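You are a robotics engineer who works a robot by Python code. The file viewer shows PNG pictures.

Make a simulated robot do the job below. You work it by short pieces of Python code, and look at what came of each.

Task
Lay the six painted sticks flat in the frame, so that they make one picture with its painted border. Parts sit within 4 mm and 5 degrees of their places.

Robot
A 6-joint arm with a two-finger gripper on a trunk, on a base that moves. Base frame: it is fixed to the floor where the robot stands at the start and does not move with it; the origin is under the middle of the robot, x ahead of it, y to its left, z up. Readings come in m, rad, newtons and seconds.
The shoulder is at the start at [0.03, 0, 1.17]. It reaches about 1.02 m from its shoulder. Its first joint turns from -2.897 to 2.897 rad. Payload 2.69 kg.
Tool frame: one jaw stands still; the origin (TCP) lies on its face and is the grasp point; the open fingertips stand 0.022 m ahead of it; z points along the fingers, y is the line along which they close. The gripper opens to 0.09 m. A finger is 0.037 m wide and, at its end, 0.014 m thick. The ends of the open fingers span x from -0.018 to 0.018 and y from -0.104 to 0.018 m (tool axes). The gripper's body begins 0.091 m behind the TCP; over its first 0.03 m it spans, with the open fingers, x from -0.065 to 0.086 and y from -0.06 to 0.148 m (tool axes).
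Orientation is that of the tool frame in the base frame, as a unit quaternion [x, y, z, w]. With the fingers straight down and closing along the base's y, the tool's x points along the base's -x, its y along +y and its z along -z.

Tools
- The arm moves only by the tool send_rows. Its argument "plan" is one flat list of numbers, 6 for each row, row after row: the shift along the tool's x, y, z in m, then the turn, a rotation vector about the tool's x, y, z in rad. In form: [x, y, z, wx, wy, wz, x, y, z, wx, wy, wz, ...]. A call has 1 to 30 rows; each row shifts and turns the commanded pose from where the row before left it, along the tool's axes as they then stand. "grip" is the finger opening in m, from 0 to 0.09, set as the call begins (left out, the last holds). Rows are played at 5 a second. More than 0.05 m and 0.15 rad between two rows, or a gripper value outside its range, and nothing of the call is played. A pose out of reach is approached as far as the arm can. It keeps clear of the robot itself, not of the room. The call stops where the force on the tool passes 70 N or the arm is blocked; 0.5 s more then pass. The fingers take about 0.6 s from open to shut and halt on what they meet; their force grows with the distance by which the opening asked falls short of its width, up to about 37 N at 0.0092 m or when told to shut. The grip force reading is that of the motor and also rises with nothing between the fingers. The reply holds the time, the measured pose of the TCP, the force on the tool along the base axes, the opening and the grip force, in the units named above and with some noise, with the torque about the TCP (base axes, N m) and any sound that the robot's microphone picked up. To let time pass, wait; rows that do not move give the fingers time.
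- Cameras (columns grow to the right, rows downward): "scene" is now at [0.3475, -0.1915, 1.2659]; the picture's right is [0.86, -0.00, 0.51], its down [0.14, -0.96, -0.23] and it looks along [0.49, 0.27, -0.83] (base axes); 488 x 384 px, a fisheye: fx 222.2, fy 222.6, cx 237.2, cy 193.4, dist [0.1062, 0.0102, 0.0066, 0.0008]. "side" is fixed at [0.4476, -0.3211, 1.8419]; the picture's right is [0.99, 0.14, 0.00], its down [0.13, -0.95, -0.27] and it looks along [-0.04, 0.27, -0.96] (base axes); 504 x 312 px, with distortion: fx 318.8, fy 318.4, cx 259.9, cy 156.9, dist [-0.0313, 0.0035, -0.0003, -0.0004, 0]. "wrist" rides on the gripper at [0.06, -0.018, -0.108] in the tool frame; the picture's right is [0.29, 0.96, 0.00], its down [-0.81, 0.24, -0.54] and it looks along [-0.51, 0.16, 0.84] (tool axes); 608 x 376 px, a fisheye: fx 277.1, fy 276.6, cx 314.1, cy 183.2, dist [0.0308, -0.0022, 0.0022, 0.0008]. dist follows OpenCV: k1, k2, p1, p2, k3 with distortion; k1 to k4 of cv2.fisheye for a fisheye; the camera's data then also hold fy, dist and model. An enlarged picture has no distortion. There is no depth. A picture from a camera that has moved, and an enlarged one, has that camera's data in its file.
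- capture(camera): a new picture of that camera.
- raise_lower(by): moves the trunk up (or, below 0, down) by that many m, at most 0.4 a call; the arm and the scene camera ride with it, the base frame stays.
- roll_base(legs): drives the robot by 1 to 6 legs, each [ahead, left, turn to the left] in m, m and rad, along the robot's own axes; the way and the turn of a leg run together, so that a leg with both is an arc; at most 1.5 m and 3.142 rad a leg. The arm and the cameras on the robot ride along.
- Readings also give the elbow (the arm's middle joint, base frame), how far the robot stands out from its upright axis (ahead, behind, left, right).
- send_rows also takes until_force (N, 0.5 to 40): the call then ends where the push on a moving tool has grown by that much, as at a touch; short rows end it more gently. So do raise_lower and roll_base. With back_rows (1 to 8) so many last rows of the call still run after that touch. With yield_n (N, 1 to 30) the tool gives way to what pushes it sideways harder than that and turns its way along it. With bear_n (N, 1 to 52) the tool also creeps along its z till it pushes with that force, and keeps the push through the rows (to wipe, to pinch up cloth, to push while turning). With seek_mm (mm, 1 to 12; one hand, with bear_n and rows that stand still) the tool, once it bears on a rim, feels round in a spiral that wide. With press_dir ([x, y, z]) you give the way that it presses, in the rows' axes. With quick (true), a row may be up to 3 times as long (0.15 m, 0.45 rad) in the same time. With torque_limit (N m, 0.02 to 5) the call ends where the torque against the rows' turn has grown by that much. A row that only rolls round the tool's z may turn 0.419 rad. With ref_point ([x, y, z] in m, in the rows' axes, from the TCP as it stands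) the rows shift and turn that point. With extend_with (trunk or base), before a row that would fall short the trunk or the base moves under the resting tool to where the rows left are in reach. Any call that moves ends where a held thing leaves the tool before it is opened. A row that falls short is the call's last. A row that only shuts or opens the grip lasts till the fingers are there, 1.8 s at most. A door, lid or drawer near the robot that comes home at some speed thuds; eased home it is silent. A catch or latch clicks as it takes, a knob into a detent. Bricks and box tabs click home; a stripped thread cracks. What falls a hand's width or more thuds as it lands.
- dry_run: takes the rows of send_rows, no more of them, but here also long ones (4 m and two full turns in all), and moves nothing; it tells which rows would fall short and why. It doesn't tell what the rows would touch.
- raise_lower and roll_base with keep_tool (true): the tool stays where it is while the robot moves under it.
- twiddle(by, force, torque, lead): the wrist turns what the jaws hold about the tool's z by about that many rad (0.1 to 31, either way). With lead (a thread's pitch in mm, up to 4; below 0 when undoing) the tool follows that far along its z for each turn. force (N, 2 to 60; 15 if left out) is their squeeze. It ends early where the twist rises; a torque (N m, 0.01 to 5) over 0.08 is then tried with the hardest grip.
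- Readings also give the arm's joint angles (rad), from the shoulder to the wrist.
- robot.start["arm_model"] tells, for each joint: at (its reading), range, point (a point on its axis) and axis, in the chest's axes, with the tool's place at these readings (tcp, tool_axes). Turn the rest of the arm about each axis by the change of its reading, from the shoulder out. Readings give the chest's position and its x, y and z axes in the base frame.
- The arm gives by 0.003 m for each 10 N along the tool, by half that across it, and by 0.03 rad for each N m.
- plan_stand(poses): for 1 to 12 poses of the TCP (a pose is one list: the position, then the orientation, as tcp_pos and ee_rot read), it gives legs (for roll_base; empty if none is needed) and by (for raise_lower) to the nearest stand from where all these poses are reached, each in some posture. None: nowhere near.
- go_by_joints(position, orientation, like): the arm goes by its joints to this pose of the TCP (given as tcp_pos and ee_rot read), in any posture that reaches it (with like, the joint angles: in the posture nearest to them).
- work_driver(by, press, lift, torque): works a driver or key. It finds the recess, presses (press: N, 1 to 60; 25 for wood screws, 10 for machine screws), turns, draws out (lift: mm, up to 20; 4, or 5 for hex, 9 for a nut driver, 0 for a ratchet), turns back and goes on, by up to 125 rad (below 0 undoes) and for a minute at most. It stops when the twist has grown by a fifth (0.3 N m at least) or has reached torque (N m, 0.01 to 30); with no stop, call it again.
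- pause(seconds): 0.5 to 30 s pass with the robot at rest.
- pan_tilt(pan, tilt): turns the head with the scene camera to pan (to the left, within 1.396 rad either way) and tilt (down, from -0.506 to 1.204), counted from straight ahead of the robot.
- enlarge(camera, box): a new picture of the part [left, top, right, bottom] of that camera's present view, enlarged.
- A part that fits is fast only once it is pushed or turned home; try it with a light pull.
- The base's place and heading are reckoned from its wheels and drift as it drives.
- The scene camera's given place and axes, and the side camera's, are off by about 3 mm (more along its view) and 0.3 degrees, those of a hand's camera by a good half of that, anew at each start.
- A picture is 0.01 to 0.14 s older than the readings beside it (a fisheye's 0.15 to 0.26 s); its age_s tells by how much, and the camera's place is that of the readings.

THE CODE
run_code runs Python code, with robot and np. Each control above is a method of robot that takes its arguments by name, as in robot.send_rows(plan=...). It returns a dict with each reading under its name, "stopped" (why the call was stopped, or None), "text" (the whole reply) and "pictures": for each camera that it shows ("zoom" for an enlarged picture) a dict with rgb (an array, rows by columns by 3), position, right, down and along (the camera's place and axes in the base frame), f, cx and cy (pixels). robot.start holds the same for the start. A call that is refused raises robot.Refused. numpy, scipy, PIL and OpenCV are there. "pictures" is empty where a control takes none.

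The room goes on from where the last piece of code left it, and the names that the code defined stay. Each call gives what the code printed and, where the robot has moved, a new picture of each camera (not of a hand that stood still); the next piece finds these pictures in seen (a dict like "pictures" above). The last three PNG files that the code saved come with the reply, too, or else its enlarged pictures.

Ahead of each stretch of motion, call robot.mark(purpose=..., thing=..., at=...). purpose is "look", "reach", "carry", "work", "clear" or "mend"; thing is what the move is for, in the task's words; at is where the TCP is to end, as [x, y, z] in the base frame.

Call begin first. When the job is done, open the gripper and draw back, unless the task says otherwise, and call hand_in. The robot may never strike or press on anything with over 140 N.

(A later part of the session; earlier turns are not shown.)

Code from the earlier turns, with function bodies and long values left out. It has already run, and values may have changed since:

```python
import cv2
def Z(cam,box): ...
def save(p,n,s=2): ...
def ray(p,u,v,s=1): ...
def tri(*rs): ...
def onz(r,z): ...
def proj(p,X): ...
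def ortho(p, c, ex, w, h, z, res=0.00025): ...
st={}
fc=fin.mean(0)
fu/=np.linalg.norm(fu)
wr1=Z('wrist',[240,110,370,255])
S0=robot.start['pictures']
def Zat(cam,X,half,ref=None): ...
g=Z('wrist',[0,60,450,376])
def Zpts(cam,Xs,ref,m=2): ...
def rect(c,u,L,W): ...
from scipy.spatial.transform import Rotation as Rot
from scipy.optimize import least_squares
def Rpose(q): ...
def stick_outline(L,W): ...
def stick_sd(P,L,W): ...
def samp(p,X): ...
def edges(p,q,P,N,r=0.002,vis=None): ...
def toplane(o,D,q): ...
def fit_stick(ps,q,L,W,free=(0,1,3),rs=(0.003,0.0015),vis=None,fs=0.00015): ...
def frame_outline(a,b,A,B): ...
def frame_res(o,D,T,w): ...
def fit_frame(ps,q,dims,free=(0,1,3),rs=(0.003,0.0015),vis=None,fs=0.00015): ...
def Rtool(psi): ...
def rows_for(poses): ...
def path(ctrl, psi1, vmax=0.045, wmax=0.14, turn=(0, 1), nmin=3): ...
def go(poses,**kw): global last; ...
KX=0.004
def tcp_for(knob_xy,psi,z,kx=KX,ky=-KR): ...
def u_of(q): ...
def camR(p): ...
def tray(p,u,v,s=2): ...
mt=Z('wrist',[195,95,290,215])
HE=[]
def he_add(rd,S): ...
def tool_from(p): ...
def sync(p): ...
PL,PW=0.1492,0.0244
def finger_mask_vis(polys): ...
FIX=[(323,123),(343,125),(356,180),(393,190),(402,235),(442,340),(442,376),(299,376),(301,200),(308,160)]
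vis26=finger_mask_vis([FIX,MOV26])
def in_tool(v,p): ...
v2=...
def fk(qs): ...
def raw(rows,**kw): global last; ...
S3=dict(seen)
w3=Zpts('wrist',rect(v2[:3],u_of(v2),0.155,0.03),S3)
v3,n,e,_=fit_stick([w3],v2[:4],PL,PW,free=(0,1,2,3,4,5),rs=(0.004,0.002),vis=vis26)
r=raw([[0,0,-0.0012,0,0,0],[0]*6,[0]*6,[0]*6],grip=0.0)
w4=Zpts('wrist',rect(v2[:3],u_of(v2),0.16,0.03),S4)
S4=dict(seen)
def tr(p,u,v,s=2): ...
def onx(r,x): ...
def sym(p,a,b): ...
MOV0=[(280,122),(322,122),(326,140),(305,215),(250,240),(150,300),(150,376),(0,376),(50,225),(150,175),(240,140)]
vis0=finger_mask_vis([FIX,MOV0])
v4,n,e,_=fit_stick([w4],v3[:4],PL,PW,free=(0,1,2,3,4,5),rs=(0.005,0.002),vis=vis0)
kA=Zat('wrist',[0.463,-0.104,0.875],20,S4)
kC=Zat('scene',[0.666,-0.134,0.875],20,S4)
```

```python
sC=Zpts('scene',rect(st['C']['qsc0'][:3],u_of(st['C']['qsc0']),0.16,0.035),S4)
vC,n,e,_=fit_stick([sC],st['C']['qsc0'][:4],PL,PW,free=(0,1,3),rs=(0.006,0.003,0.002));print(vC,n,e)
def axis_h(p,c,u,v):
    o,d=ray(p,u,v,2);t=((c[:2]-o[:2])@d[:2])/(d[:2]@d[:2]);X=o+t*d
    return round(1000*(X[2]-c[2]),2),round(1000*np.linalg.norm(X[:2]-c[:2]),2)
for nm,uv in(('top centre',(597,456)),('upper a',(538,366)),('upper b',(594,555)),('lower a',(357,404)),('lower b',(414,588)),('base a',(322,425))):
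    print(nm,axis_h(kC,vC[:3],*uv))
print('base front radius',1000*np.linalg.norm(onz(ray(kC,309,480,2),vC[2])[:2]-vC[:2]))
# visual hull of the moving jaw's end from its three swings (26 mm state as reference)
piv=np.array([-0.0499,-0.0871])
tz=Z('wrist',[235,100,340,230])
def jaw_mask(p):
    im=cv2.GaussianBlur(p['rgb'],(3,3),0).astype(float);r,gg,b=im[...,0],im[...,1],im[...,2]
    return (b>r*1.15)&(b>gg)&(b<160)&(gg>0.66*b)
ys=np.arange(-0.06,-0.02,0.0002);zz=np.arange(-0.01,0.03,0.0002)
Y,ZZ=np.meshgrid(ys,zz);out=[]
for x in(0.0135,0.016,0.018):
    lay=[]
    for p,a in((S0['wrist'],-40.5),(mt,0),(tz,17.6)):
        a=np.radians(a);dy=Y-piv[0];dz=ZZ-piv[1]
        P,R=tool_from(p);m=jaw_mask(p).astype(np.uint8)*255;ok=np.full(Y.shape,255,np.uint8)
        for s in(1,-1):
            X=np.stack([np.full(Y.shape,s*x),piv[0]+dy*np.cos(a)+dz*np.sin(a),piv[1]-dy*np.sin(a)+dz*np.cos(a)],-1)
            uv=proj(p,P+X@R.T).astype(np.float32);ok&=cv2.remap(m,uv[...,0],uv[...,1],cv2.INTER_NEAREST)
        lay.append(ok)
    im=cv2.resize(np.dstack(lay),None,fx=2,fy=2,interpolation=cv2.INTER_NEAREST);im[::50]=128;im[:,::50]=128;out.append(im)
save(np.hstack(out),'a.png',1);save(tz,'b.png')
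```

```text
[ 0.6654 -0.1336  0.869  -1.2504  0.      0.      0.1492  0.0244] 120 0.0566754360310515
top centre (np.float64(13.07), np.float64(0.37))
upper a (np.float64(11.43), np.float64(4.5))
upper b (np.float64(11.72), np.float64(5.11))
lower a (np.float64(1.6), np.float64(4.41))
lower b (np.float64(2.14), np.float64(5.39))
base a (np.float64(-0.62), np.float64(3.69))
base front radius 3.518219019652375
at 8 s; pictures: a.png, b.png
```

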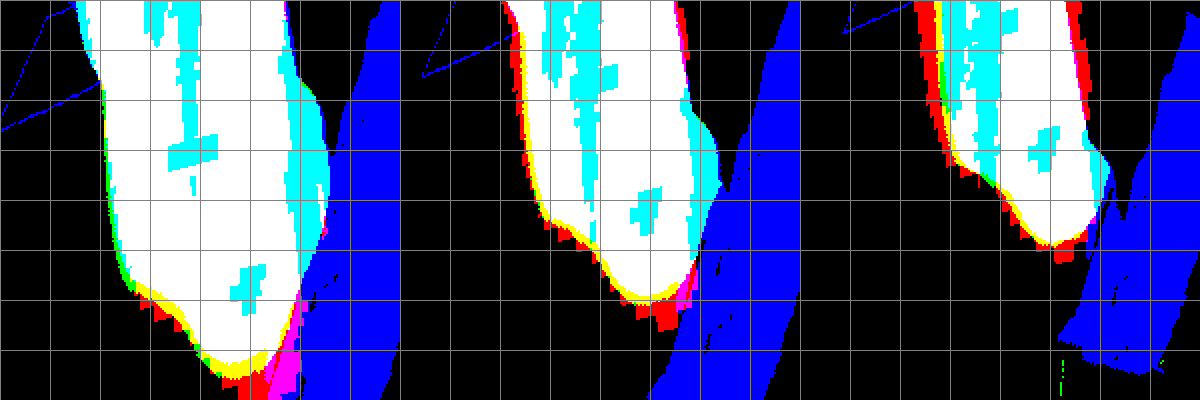

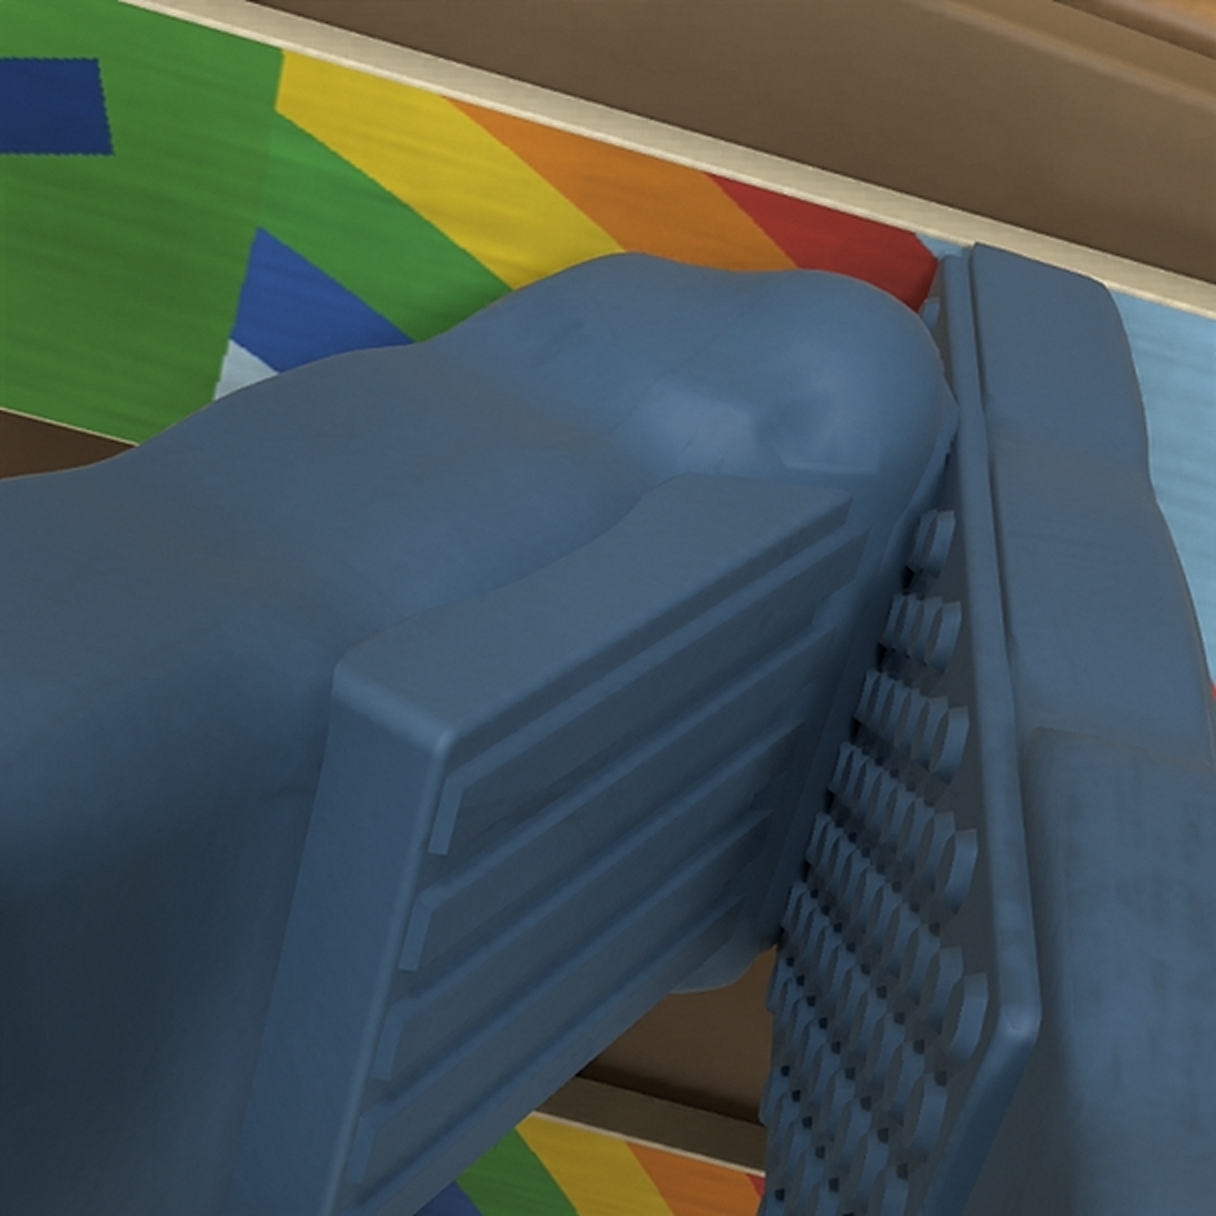

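```python
robot.mark(purpose='mend',thing='painted stick with the sun: grip its knob anew with the hand leaning',at=[0.424,-0.279,0.886])
r=raw([[0,0,-0.003,0,0,0],[0,0,-0.002,0,0,0],[0]*6])
S5={'wrist':robot.capture(camera='wrist')['pictures']['wrist']};he_add(last,S5)
w5=Zpts('wrist',rect(v4[:3],u_of(v4),0.16,0.03),S5)
v5,n,e,_=fit_stick([w5],v4[:4],PL,PW,free=(0,1,2,3,4,5),rs=(0.005,0.002),vis=vis0);print(v5,np.degrees(v5[3:6]),n,e,in_tool(v5,w5)[0]*1000)
save(w5,'a.png')
```

```text
stopped None tcp [0.4256, -0.2774, 0.8946] fk [ 0.4224 -0.2758 -0.2718] F [0.6, 0.0, 0.0] T [-0.02, 0.0, 0.01] gap 0.0003 28.4
[ 0.4207 -0.2834  0.8687  1.4355 -0.0044 -0.0004  0.1492  0.0244] [82.2475 -0.2516 -0.0237] 108 0.0959890432558879 [ 4.2027 -5.7965 25.2879]
at 9 s; pictures: scene, wrist, side, a.png
```

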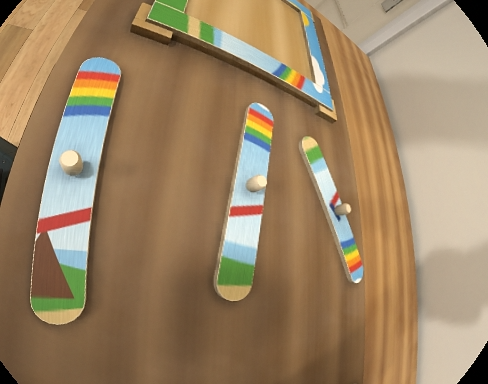

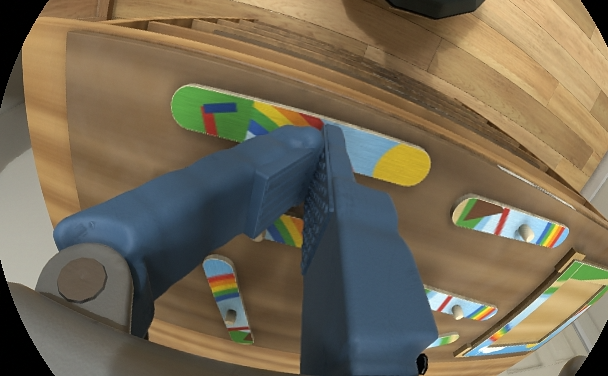

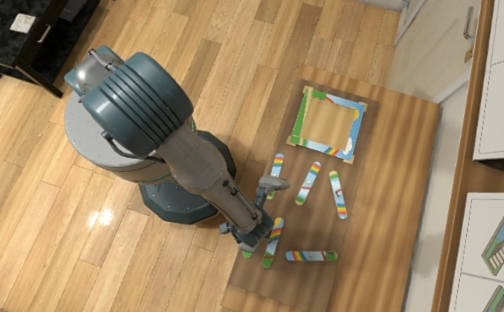

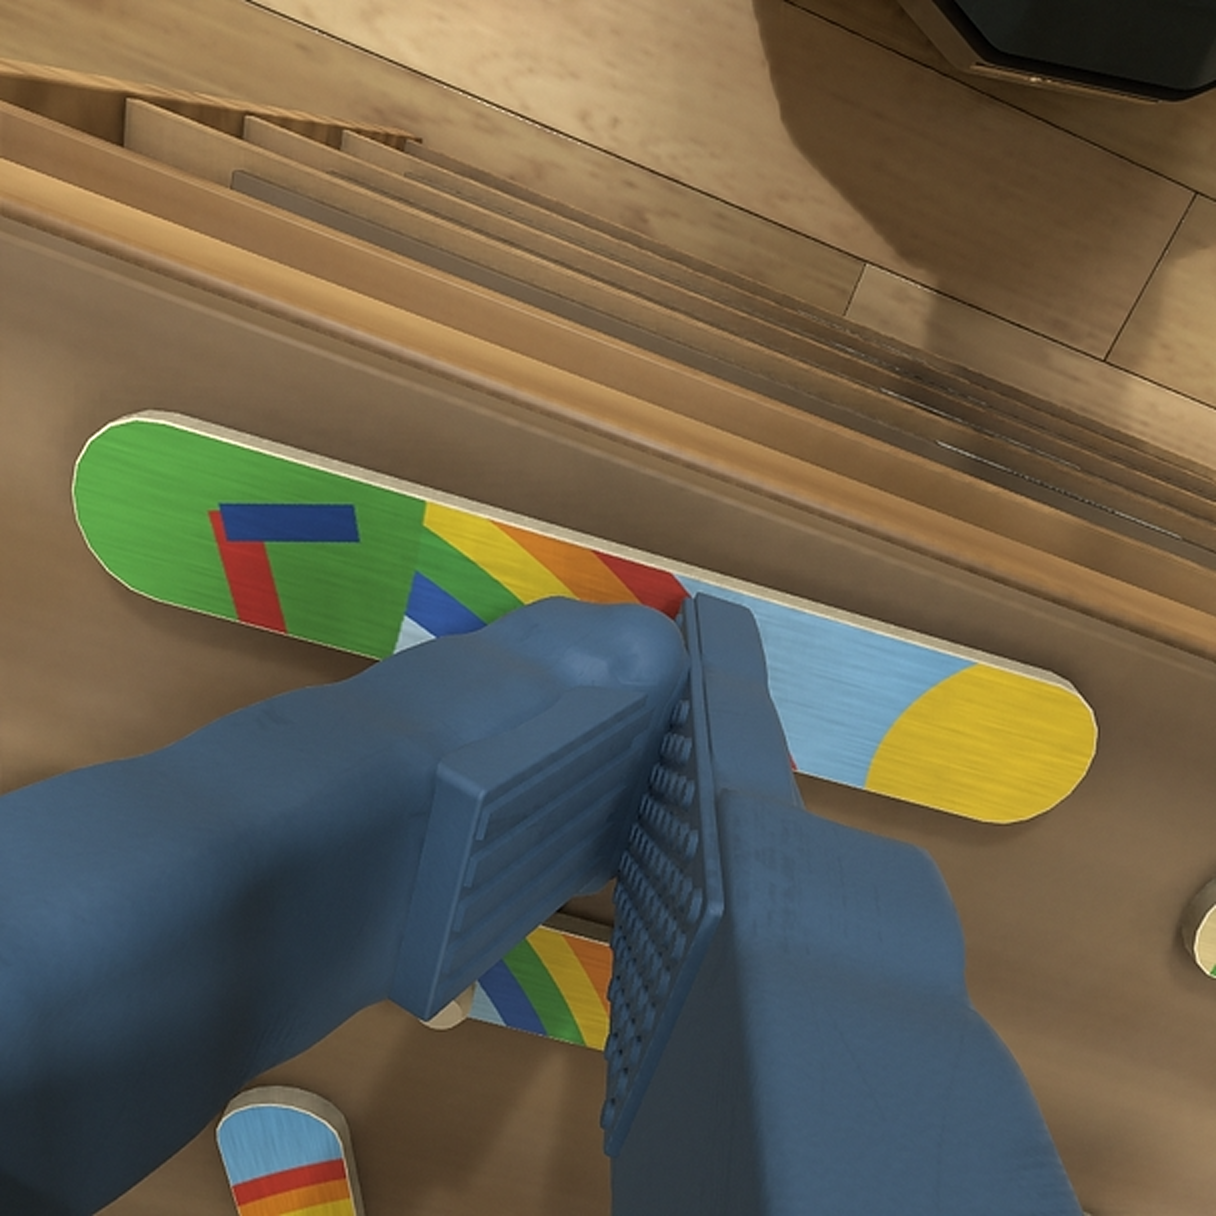

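```python
HEt=np.mean([h[0] for h in HE],0);HER=Rot.from_matrix([h[1] for h in HE]).mean().as_matrix()
def state(rd=None):
    rd=rd or last
    P,R=fk(rd['joint angles']);C=Rot.from_matrix(np.array(rd['chest axes']).T).as_matrix()
    return np.array(rd['tcp_pos']),Rot.from_matrix(C@R).as_matrix()
print(state(robot.start)[1],state()[1],Rot.from_quat(last['ee_rot']).as_matrix(),sep='\n')
def fixp(p):
    P,R=state();p=dict(p);M=R@HER;p.update(position=P+R@HEt,right=M[:,0],down=M[:,1],along=M[:,2],P=P,R=R);return p
def Rt(psi,th):
    u=np.array([np.cos(psi),np.sin(psi),0]);up=np.array([0,0,1.])
    y=np.cos(th)*u+np.sin(th)*up;z=np.sin(th)*u-np.cos(th)*up
    return np.column_stack([np.cross(y,z),y,z])
TIP=np.array([0,-0.0007,0.0183])
def Ktool(th,m=0.0008,kx=KX):
    a=0.005+0.0115*np.tan(th)+m/np.cos(th)
    return TIP+[kx,-a*np.cos(th),-a*np.sin(th)]
def rows_of(poses,start=None):
    p,R=start or state();rows=[]
    for P,Rn in poses:
        rows.append(np.r_[R.T@(P-p),Rot.from_matrix(R.T@Rn).as_rotvec()]);p,R=np.array(P),Rn
    return np.array(rows)
def slerp(Ra,Rb,t): return Ra@Rot.from_rotvec(t*Rot.from_matrix(Ra.T@Rb).as_rotvec()).as_matrix()
def wristnow():
    return {'wrist':fixp(robot.capture(camera='wrist')['pictures']['wrist'])}
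def look_stick(v,vis,free=(0,1,2,3,4,5),rs=(0.005,0.002),pr=True):
    S=wristnow();p=fixp(Zpts('wrist',rect(v[:3],u_of(v),0.16,0.03),S))
    w,n,e,_=fit_stick([p],v[:6],PL,PW,free=(0,1,2,3),rs=rs[:-1],vis=vis)
    w,n,e,_=fit_stick([p],w[:6],PL,PW,free=free,rs=(rs[-1],rs[-1]),vis=vis)
    K=p['R'].T@(w[:3]-p['P']);nrm=p['R'].T@Rpose(w[:6])[:,2]
    if pr:print('stick',w[:3],np.degrees(w[3:6]),n,round(e,3),'in tool',K*1000,'fixed tip height',round(1000*((TIP+[K[0],0,0]-K)@nrm),2))
    return w,p
TH=np.radians(20)
v5,p=look_stick(np.r_[v5[:4],0,0],vis0,free=(0,1,2,3))
P0_,R0_=state();R1_=Rt(v5[3],TH);P1_=v5[:3]-R1_@Ktool(TH)+[0,0,0.005]
t0=P0_+R0_@TIP;t1=P1_+R1_@TIP
poses=[]
for t in(0.12,0.36,0.64,0.88,1,1):
    R=slerp(R0_,R1_,t);poses.append((t0+(t1-t0)*min(1,1.3*t)-R@TIP,R))
rows=rows_of(poses);print(rows)
print(robot.dry_run(plan=[float(x) for x in rows.ravel()])['text'])
r=raw(rows,grip=0.014)
MOV14=[(245,108),(292,108),(303,130),(290,200),(235,232),(150,300),(150,376),(0,376),(35,228),(130,165),(210,128)]
vis14=finger_mask_vis([FIX,MOV14])
v6,p=look_stick(v5,vis14);save(p,'a.png')
```

```text
[[-1.     -0.0001 -0.0009]
 [-0.0001  1.      0.001 ]
 [ 0.0009  0.001  -1.    ]]
[[-0.9909  0.1345  0.0027]
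 [ 0.1345  0.9909 -0.0025]
 [-0.003  -0.0021 -1.    ]]
[[-0.9913  0.1317  0.002 ]
 [ 0.1317  0.9913 -0.0001]
 [-0.002   0.0001 -1.    ]]
stick [ 0.4207 -0.2827  0.8693] [82.2608  0.      0.    ] 108 0.11 in tool [ 4.2135 -5.8649 25.2617] fixed tip height 6.95
[[ 0.     -0.      0.0003 -0.0421  0.0004  0.0001]
 [ 0.     -0.0001  0.0007 -0.0843  0.0007  0.0002]
 [ 0.0001 -0.0001  0.0009 -0.0983  0.0008  0.0002]
 [ 0.     -0.0008  0.0005 -0.0843  0.0007  0.0002]
 [-0.     -0.0008 -0.     -0.0421  0.0004  0.0001]
 [ 0.      0.      0.      0.      0.      0.    ]]
every row is in reach
stopped None tcp [0.4251, -0.2792, 0.8913] fk [ 0.4216 -0.2754 -0.2752] F [-0.2, -0.2, -0.3] T [-0.01, 0.0, -0.01] gap 0.0137 0.0
stick [ 0.4203 -0.2846  0.8685] [82.2959 -0.7316 -0.0443] 83 0.069 in tool [  4.0985 -13.3842  19.4095] fixed tip height 5.34
at 10 s; pictures: scene, wrist, side, a.png
```

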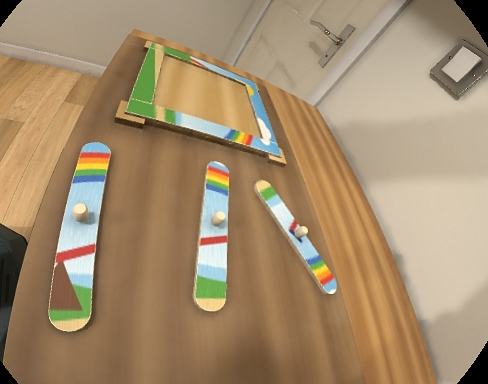

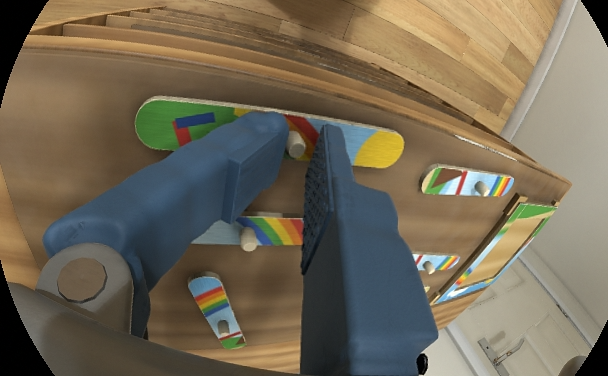

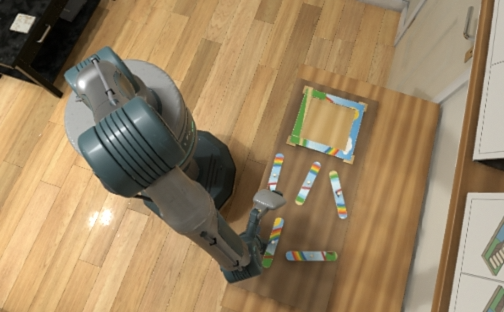

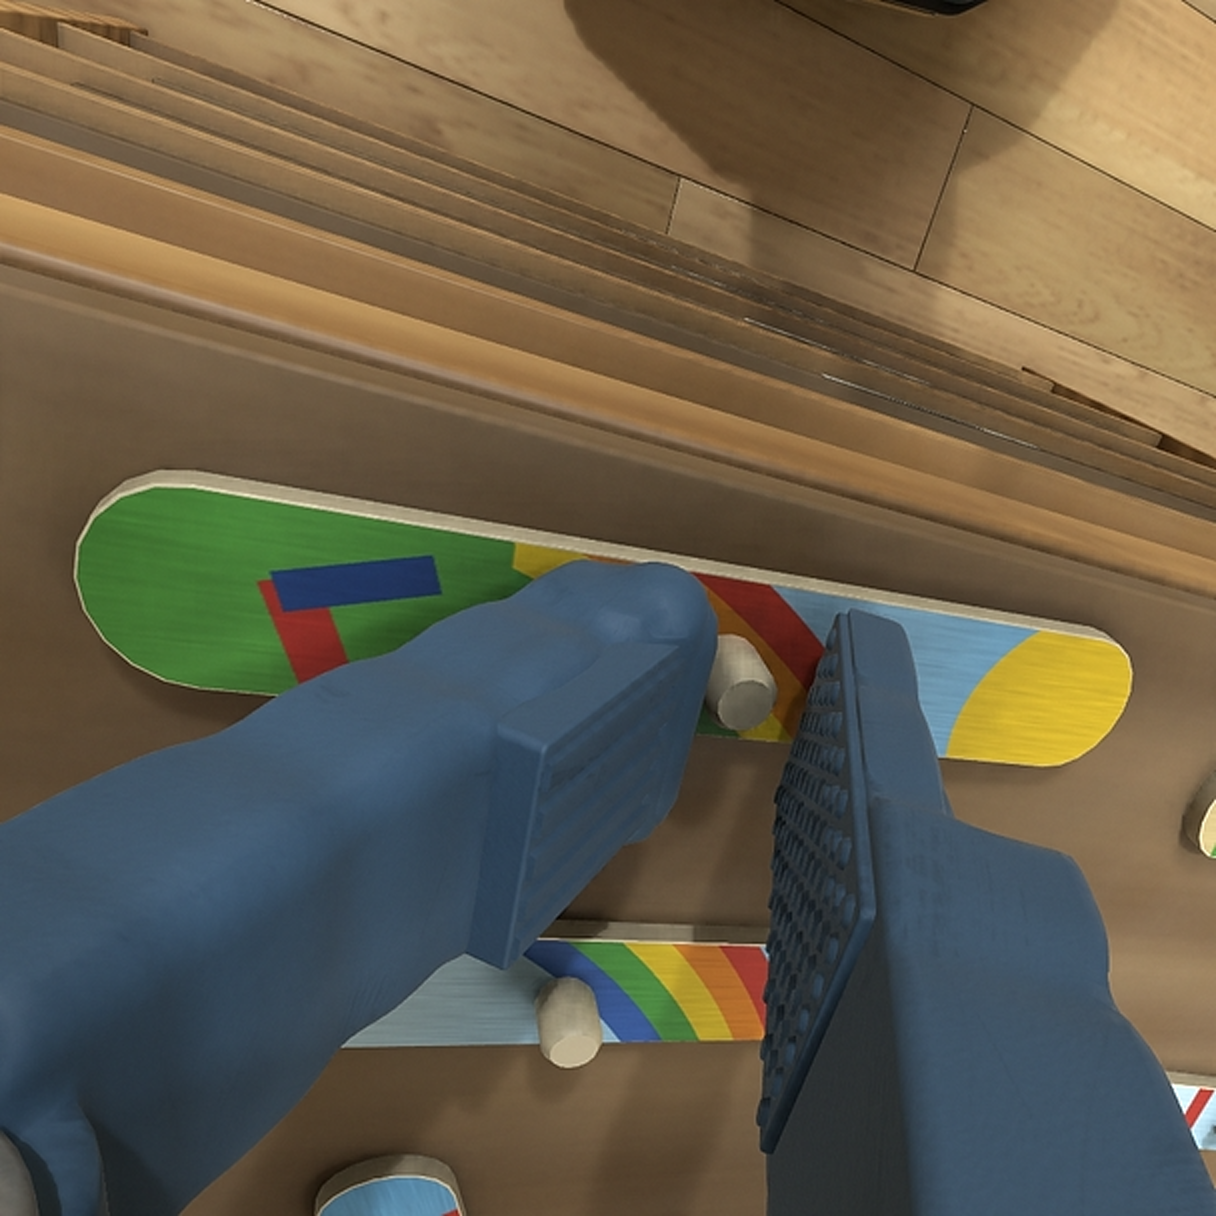

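```python
def wrows(steps):
    R=state()[1];return [np.r_[R.T@np.array(s,float),0,0,0] for s in steps]
u=u_of(v6);dn=np.array([0,0,-1.])
r=raw(wrows([-0.001*u+0.001*dn,-0.0004*u+0.0012*dn]+[0.001*dn]*6),until_force=2.5)
v7,p=look_stick(v6,vis14);save(p,'a.png')
save(Z('wrist',[240,95,340,190]),'b.png')
```

```text
stopped stopped in row 7: the force on the tool changed by as much as was asked; the commanded pose now lies on the row's line, as far along as the tool got tcp [0.4249, -0.2795, 0.8874] fk [ 0.4222 -0.2771 -0.28  ] F [0.0, 0.0, 2.1] T [-0.06, 0.01, -0.02] gap 0.0136 0.1
stick [ 0.4207 -0.2832  0.8696] [82.2839 -0.493   0.2388] 78 0.053 in tool [ 3.6789 -9.9649 15.3598] fixed tip height 0.38
at 12 s; pictures: scene, wrist, side, a.png, b.png
```

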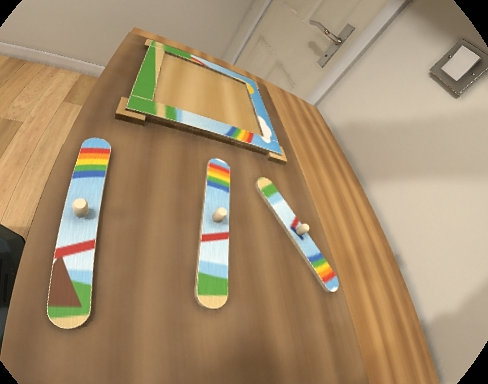

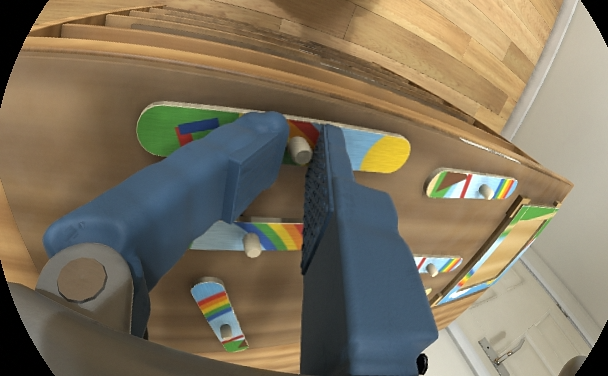

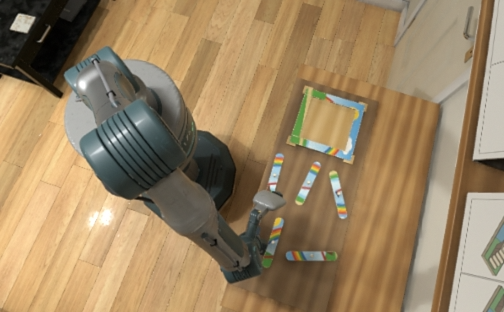

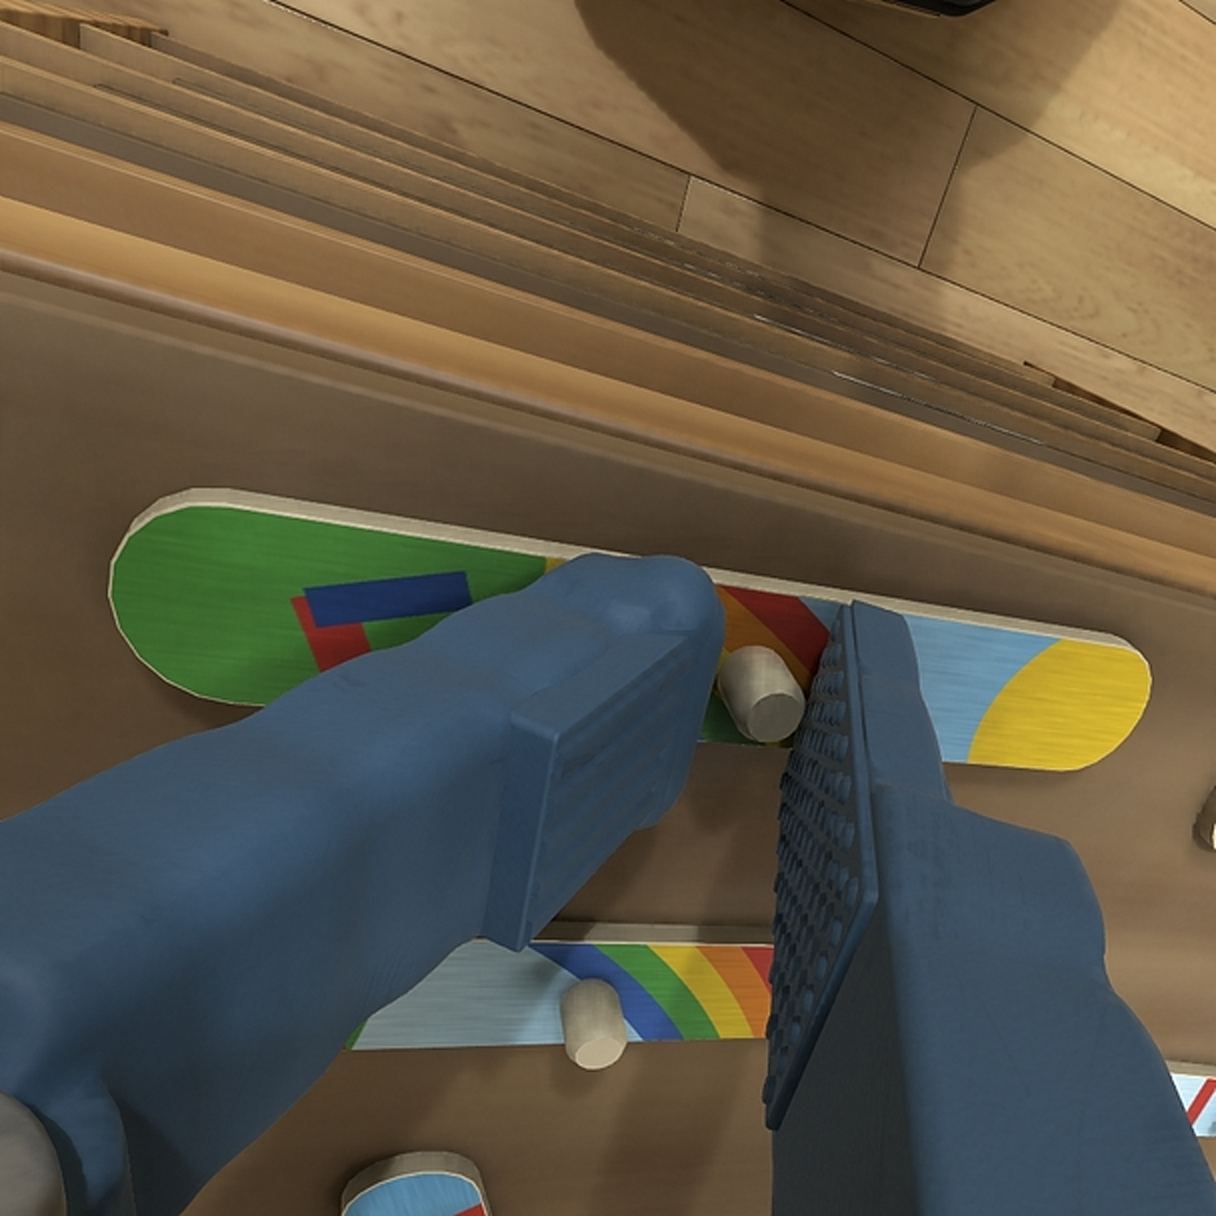

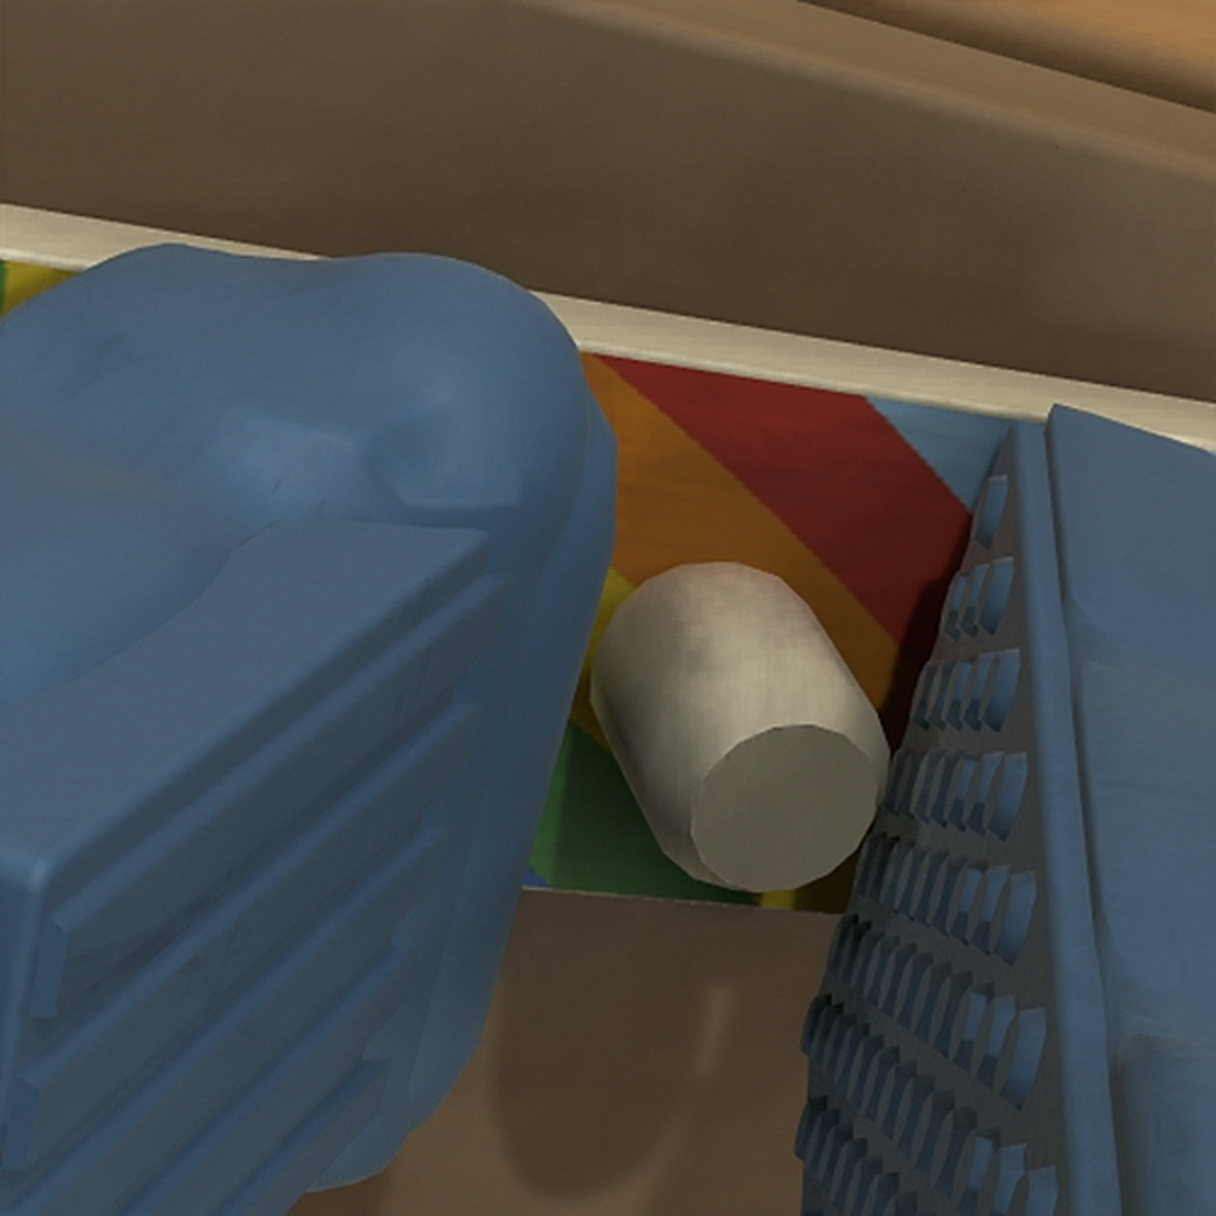

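```python
r=raw([[0]*6,[0]*6,[0]*6],grip=0.0065)
MOV9=[(258,112),(302,112),(312,132),(298,205),(240,236),(150,300),(150,376),(0,376),(40,226),(135,167),(220,130)]
vis9=finger_mask_vis([FIX,MOV9])
v8,p=look_stick(v7,vis9);save(p,'a.png')
save(Z('wrist',[240,95,340,190]),'b.png')
```

```text
stopped None tcp [0.4253, -0.2792, 0.8872] fk [ 0.4224 -0.277  -0.2797] F [0.4, -0.3, 0.8] T [0.04, 0.01, -0.01] gap 0.0081 8.6
stick [ 0.4213 -0.2815  0.8697] [82.2158 -0.547   0.3651] 80 0.066 in tool [ 3.6642 -8.5135 15.5324] fixed tip height 0.08
at 13 s; pictures: scene, wrist, side, a.png, b.png
```

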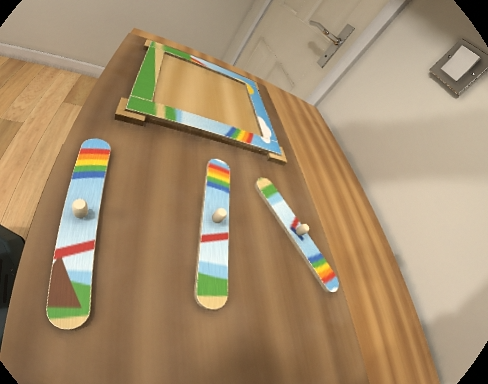

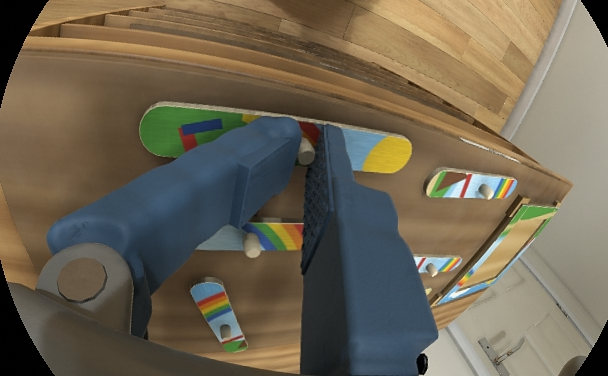

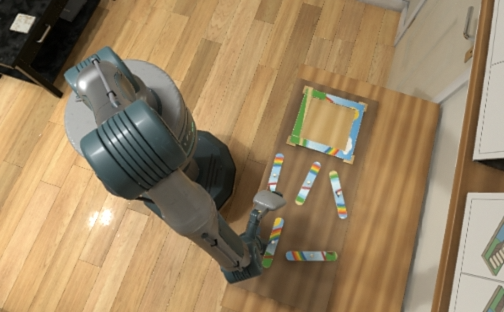

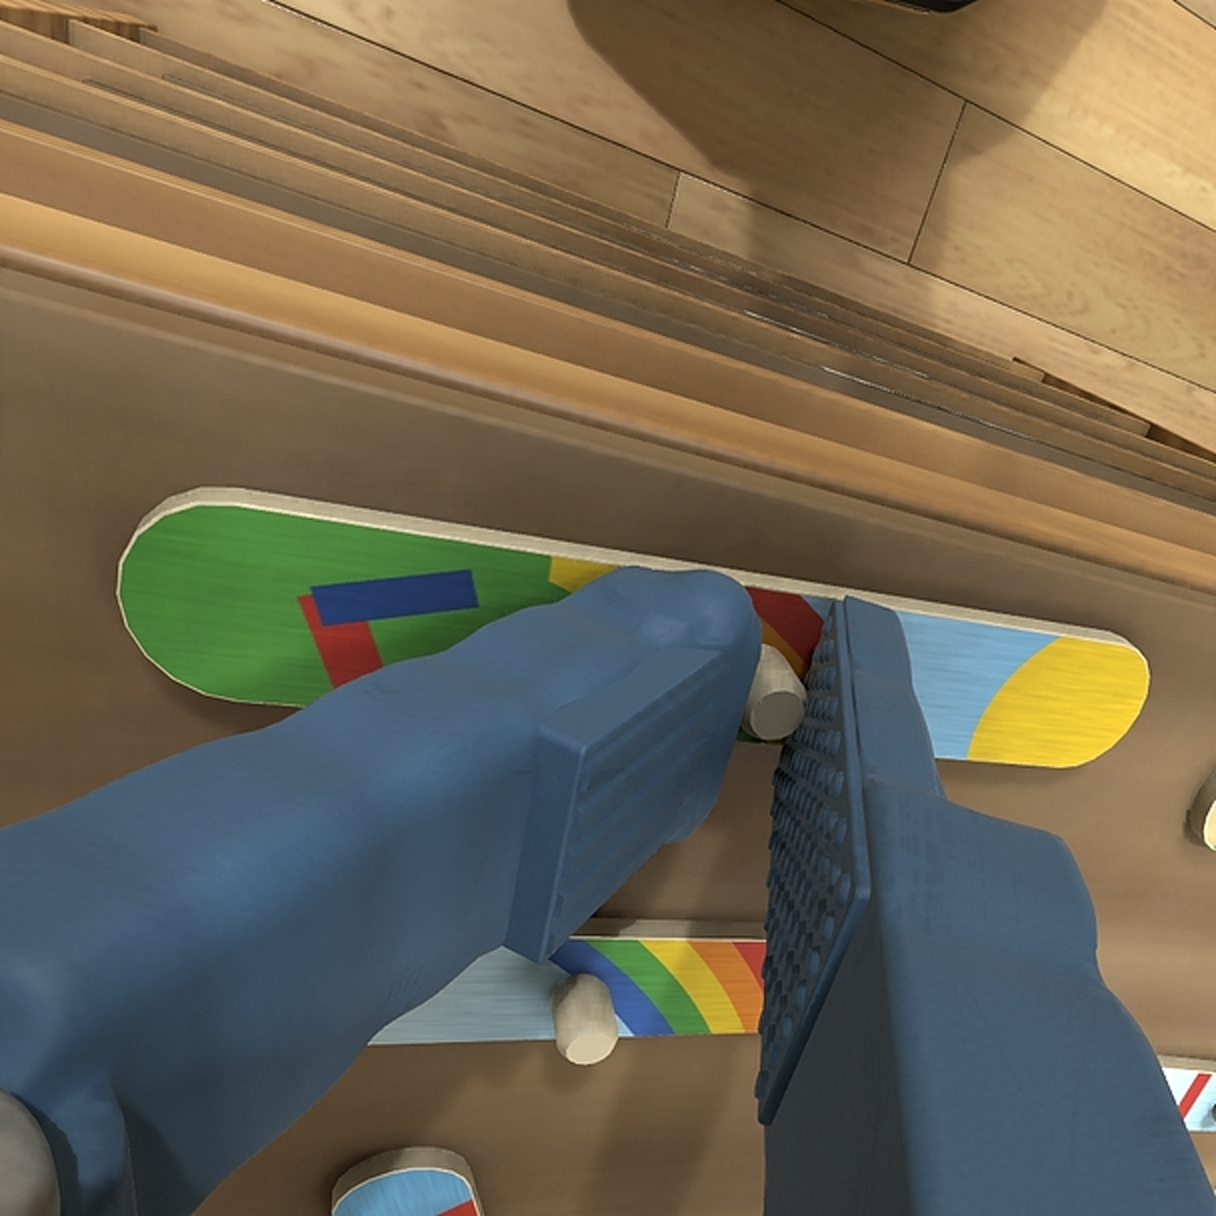

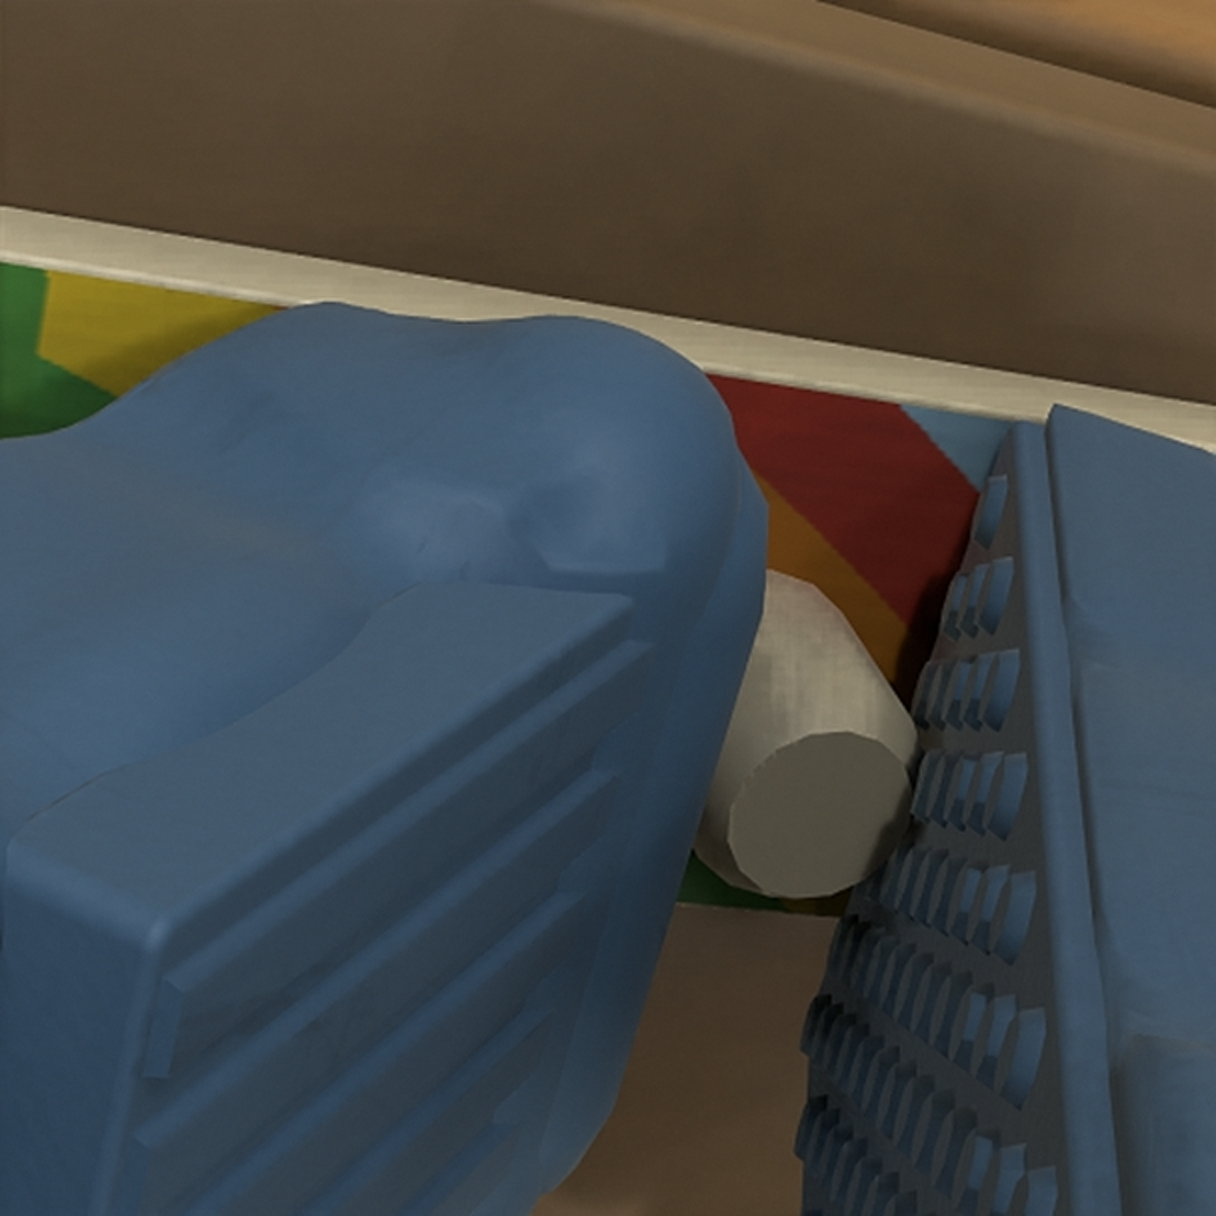

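```python
fn=np.array([-fu[1],fu[0],0])
robot.mark(purpose='carry',thing='painted stick with the sun (first from the left)',at=[float(x) for x in fc+fn*(0.0632-0.004)+fu*0.003+[0,0,0.018]])
r=raw(wrows([[0,0,0.003],[0,0,0.007],[0,0,0.007],[0,0,0.003],[0,0,0]]))
g0=v8.copy();g0[2]+=0.02
v9,p=look_stick(g0,vis9,rs=(0.008,0.004,0.002));save(p,'a.png')
save(Z('wrist',[240,95,340,190]),'b.png')
```

```text
stopped None tcp [0.4263, -0.2794, 0.9071] fk [ 0.4225 -0.2754 -0.259 ] F [0.6, 0.1, -0.8] T [-0.02, 0.01, 0.02] gap 0.0081 8.1
stick [ 0.4223 -0.2816  0.8897] [82.263  -0.2893  0.8813] 79 0.049 in tool [ 3.6567 -8.5045 15.4567] fixed tip height 0.1
at 14 s; pictures: scene, wrist, side, a.png, b.png
```

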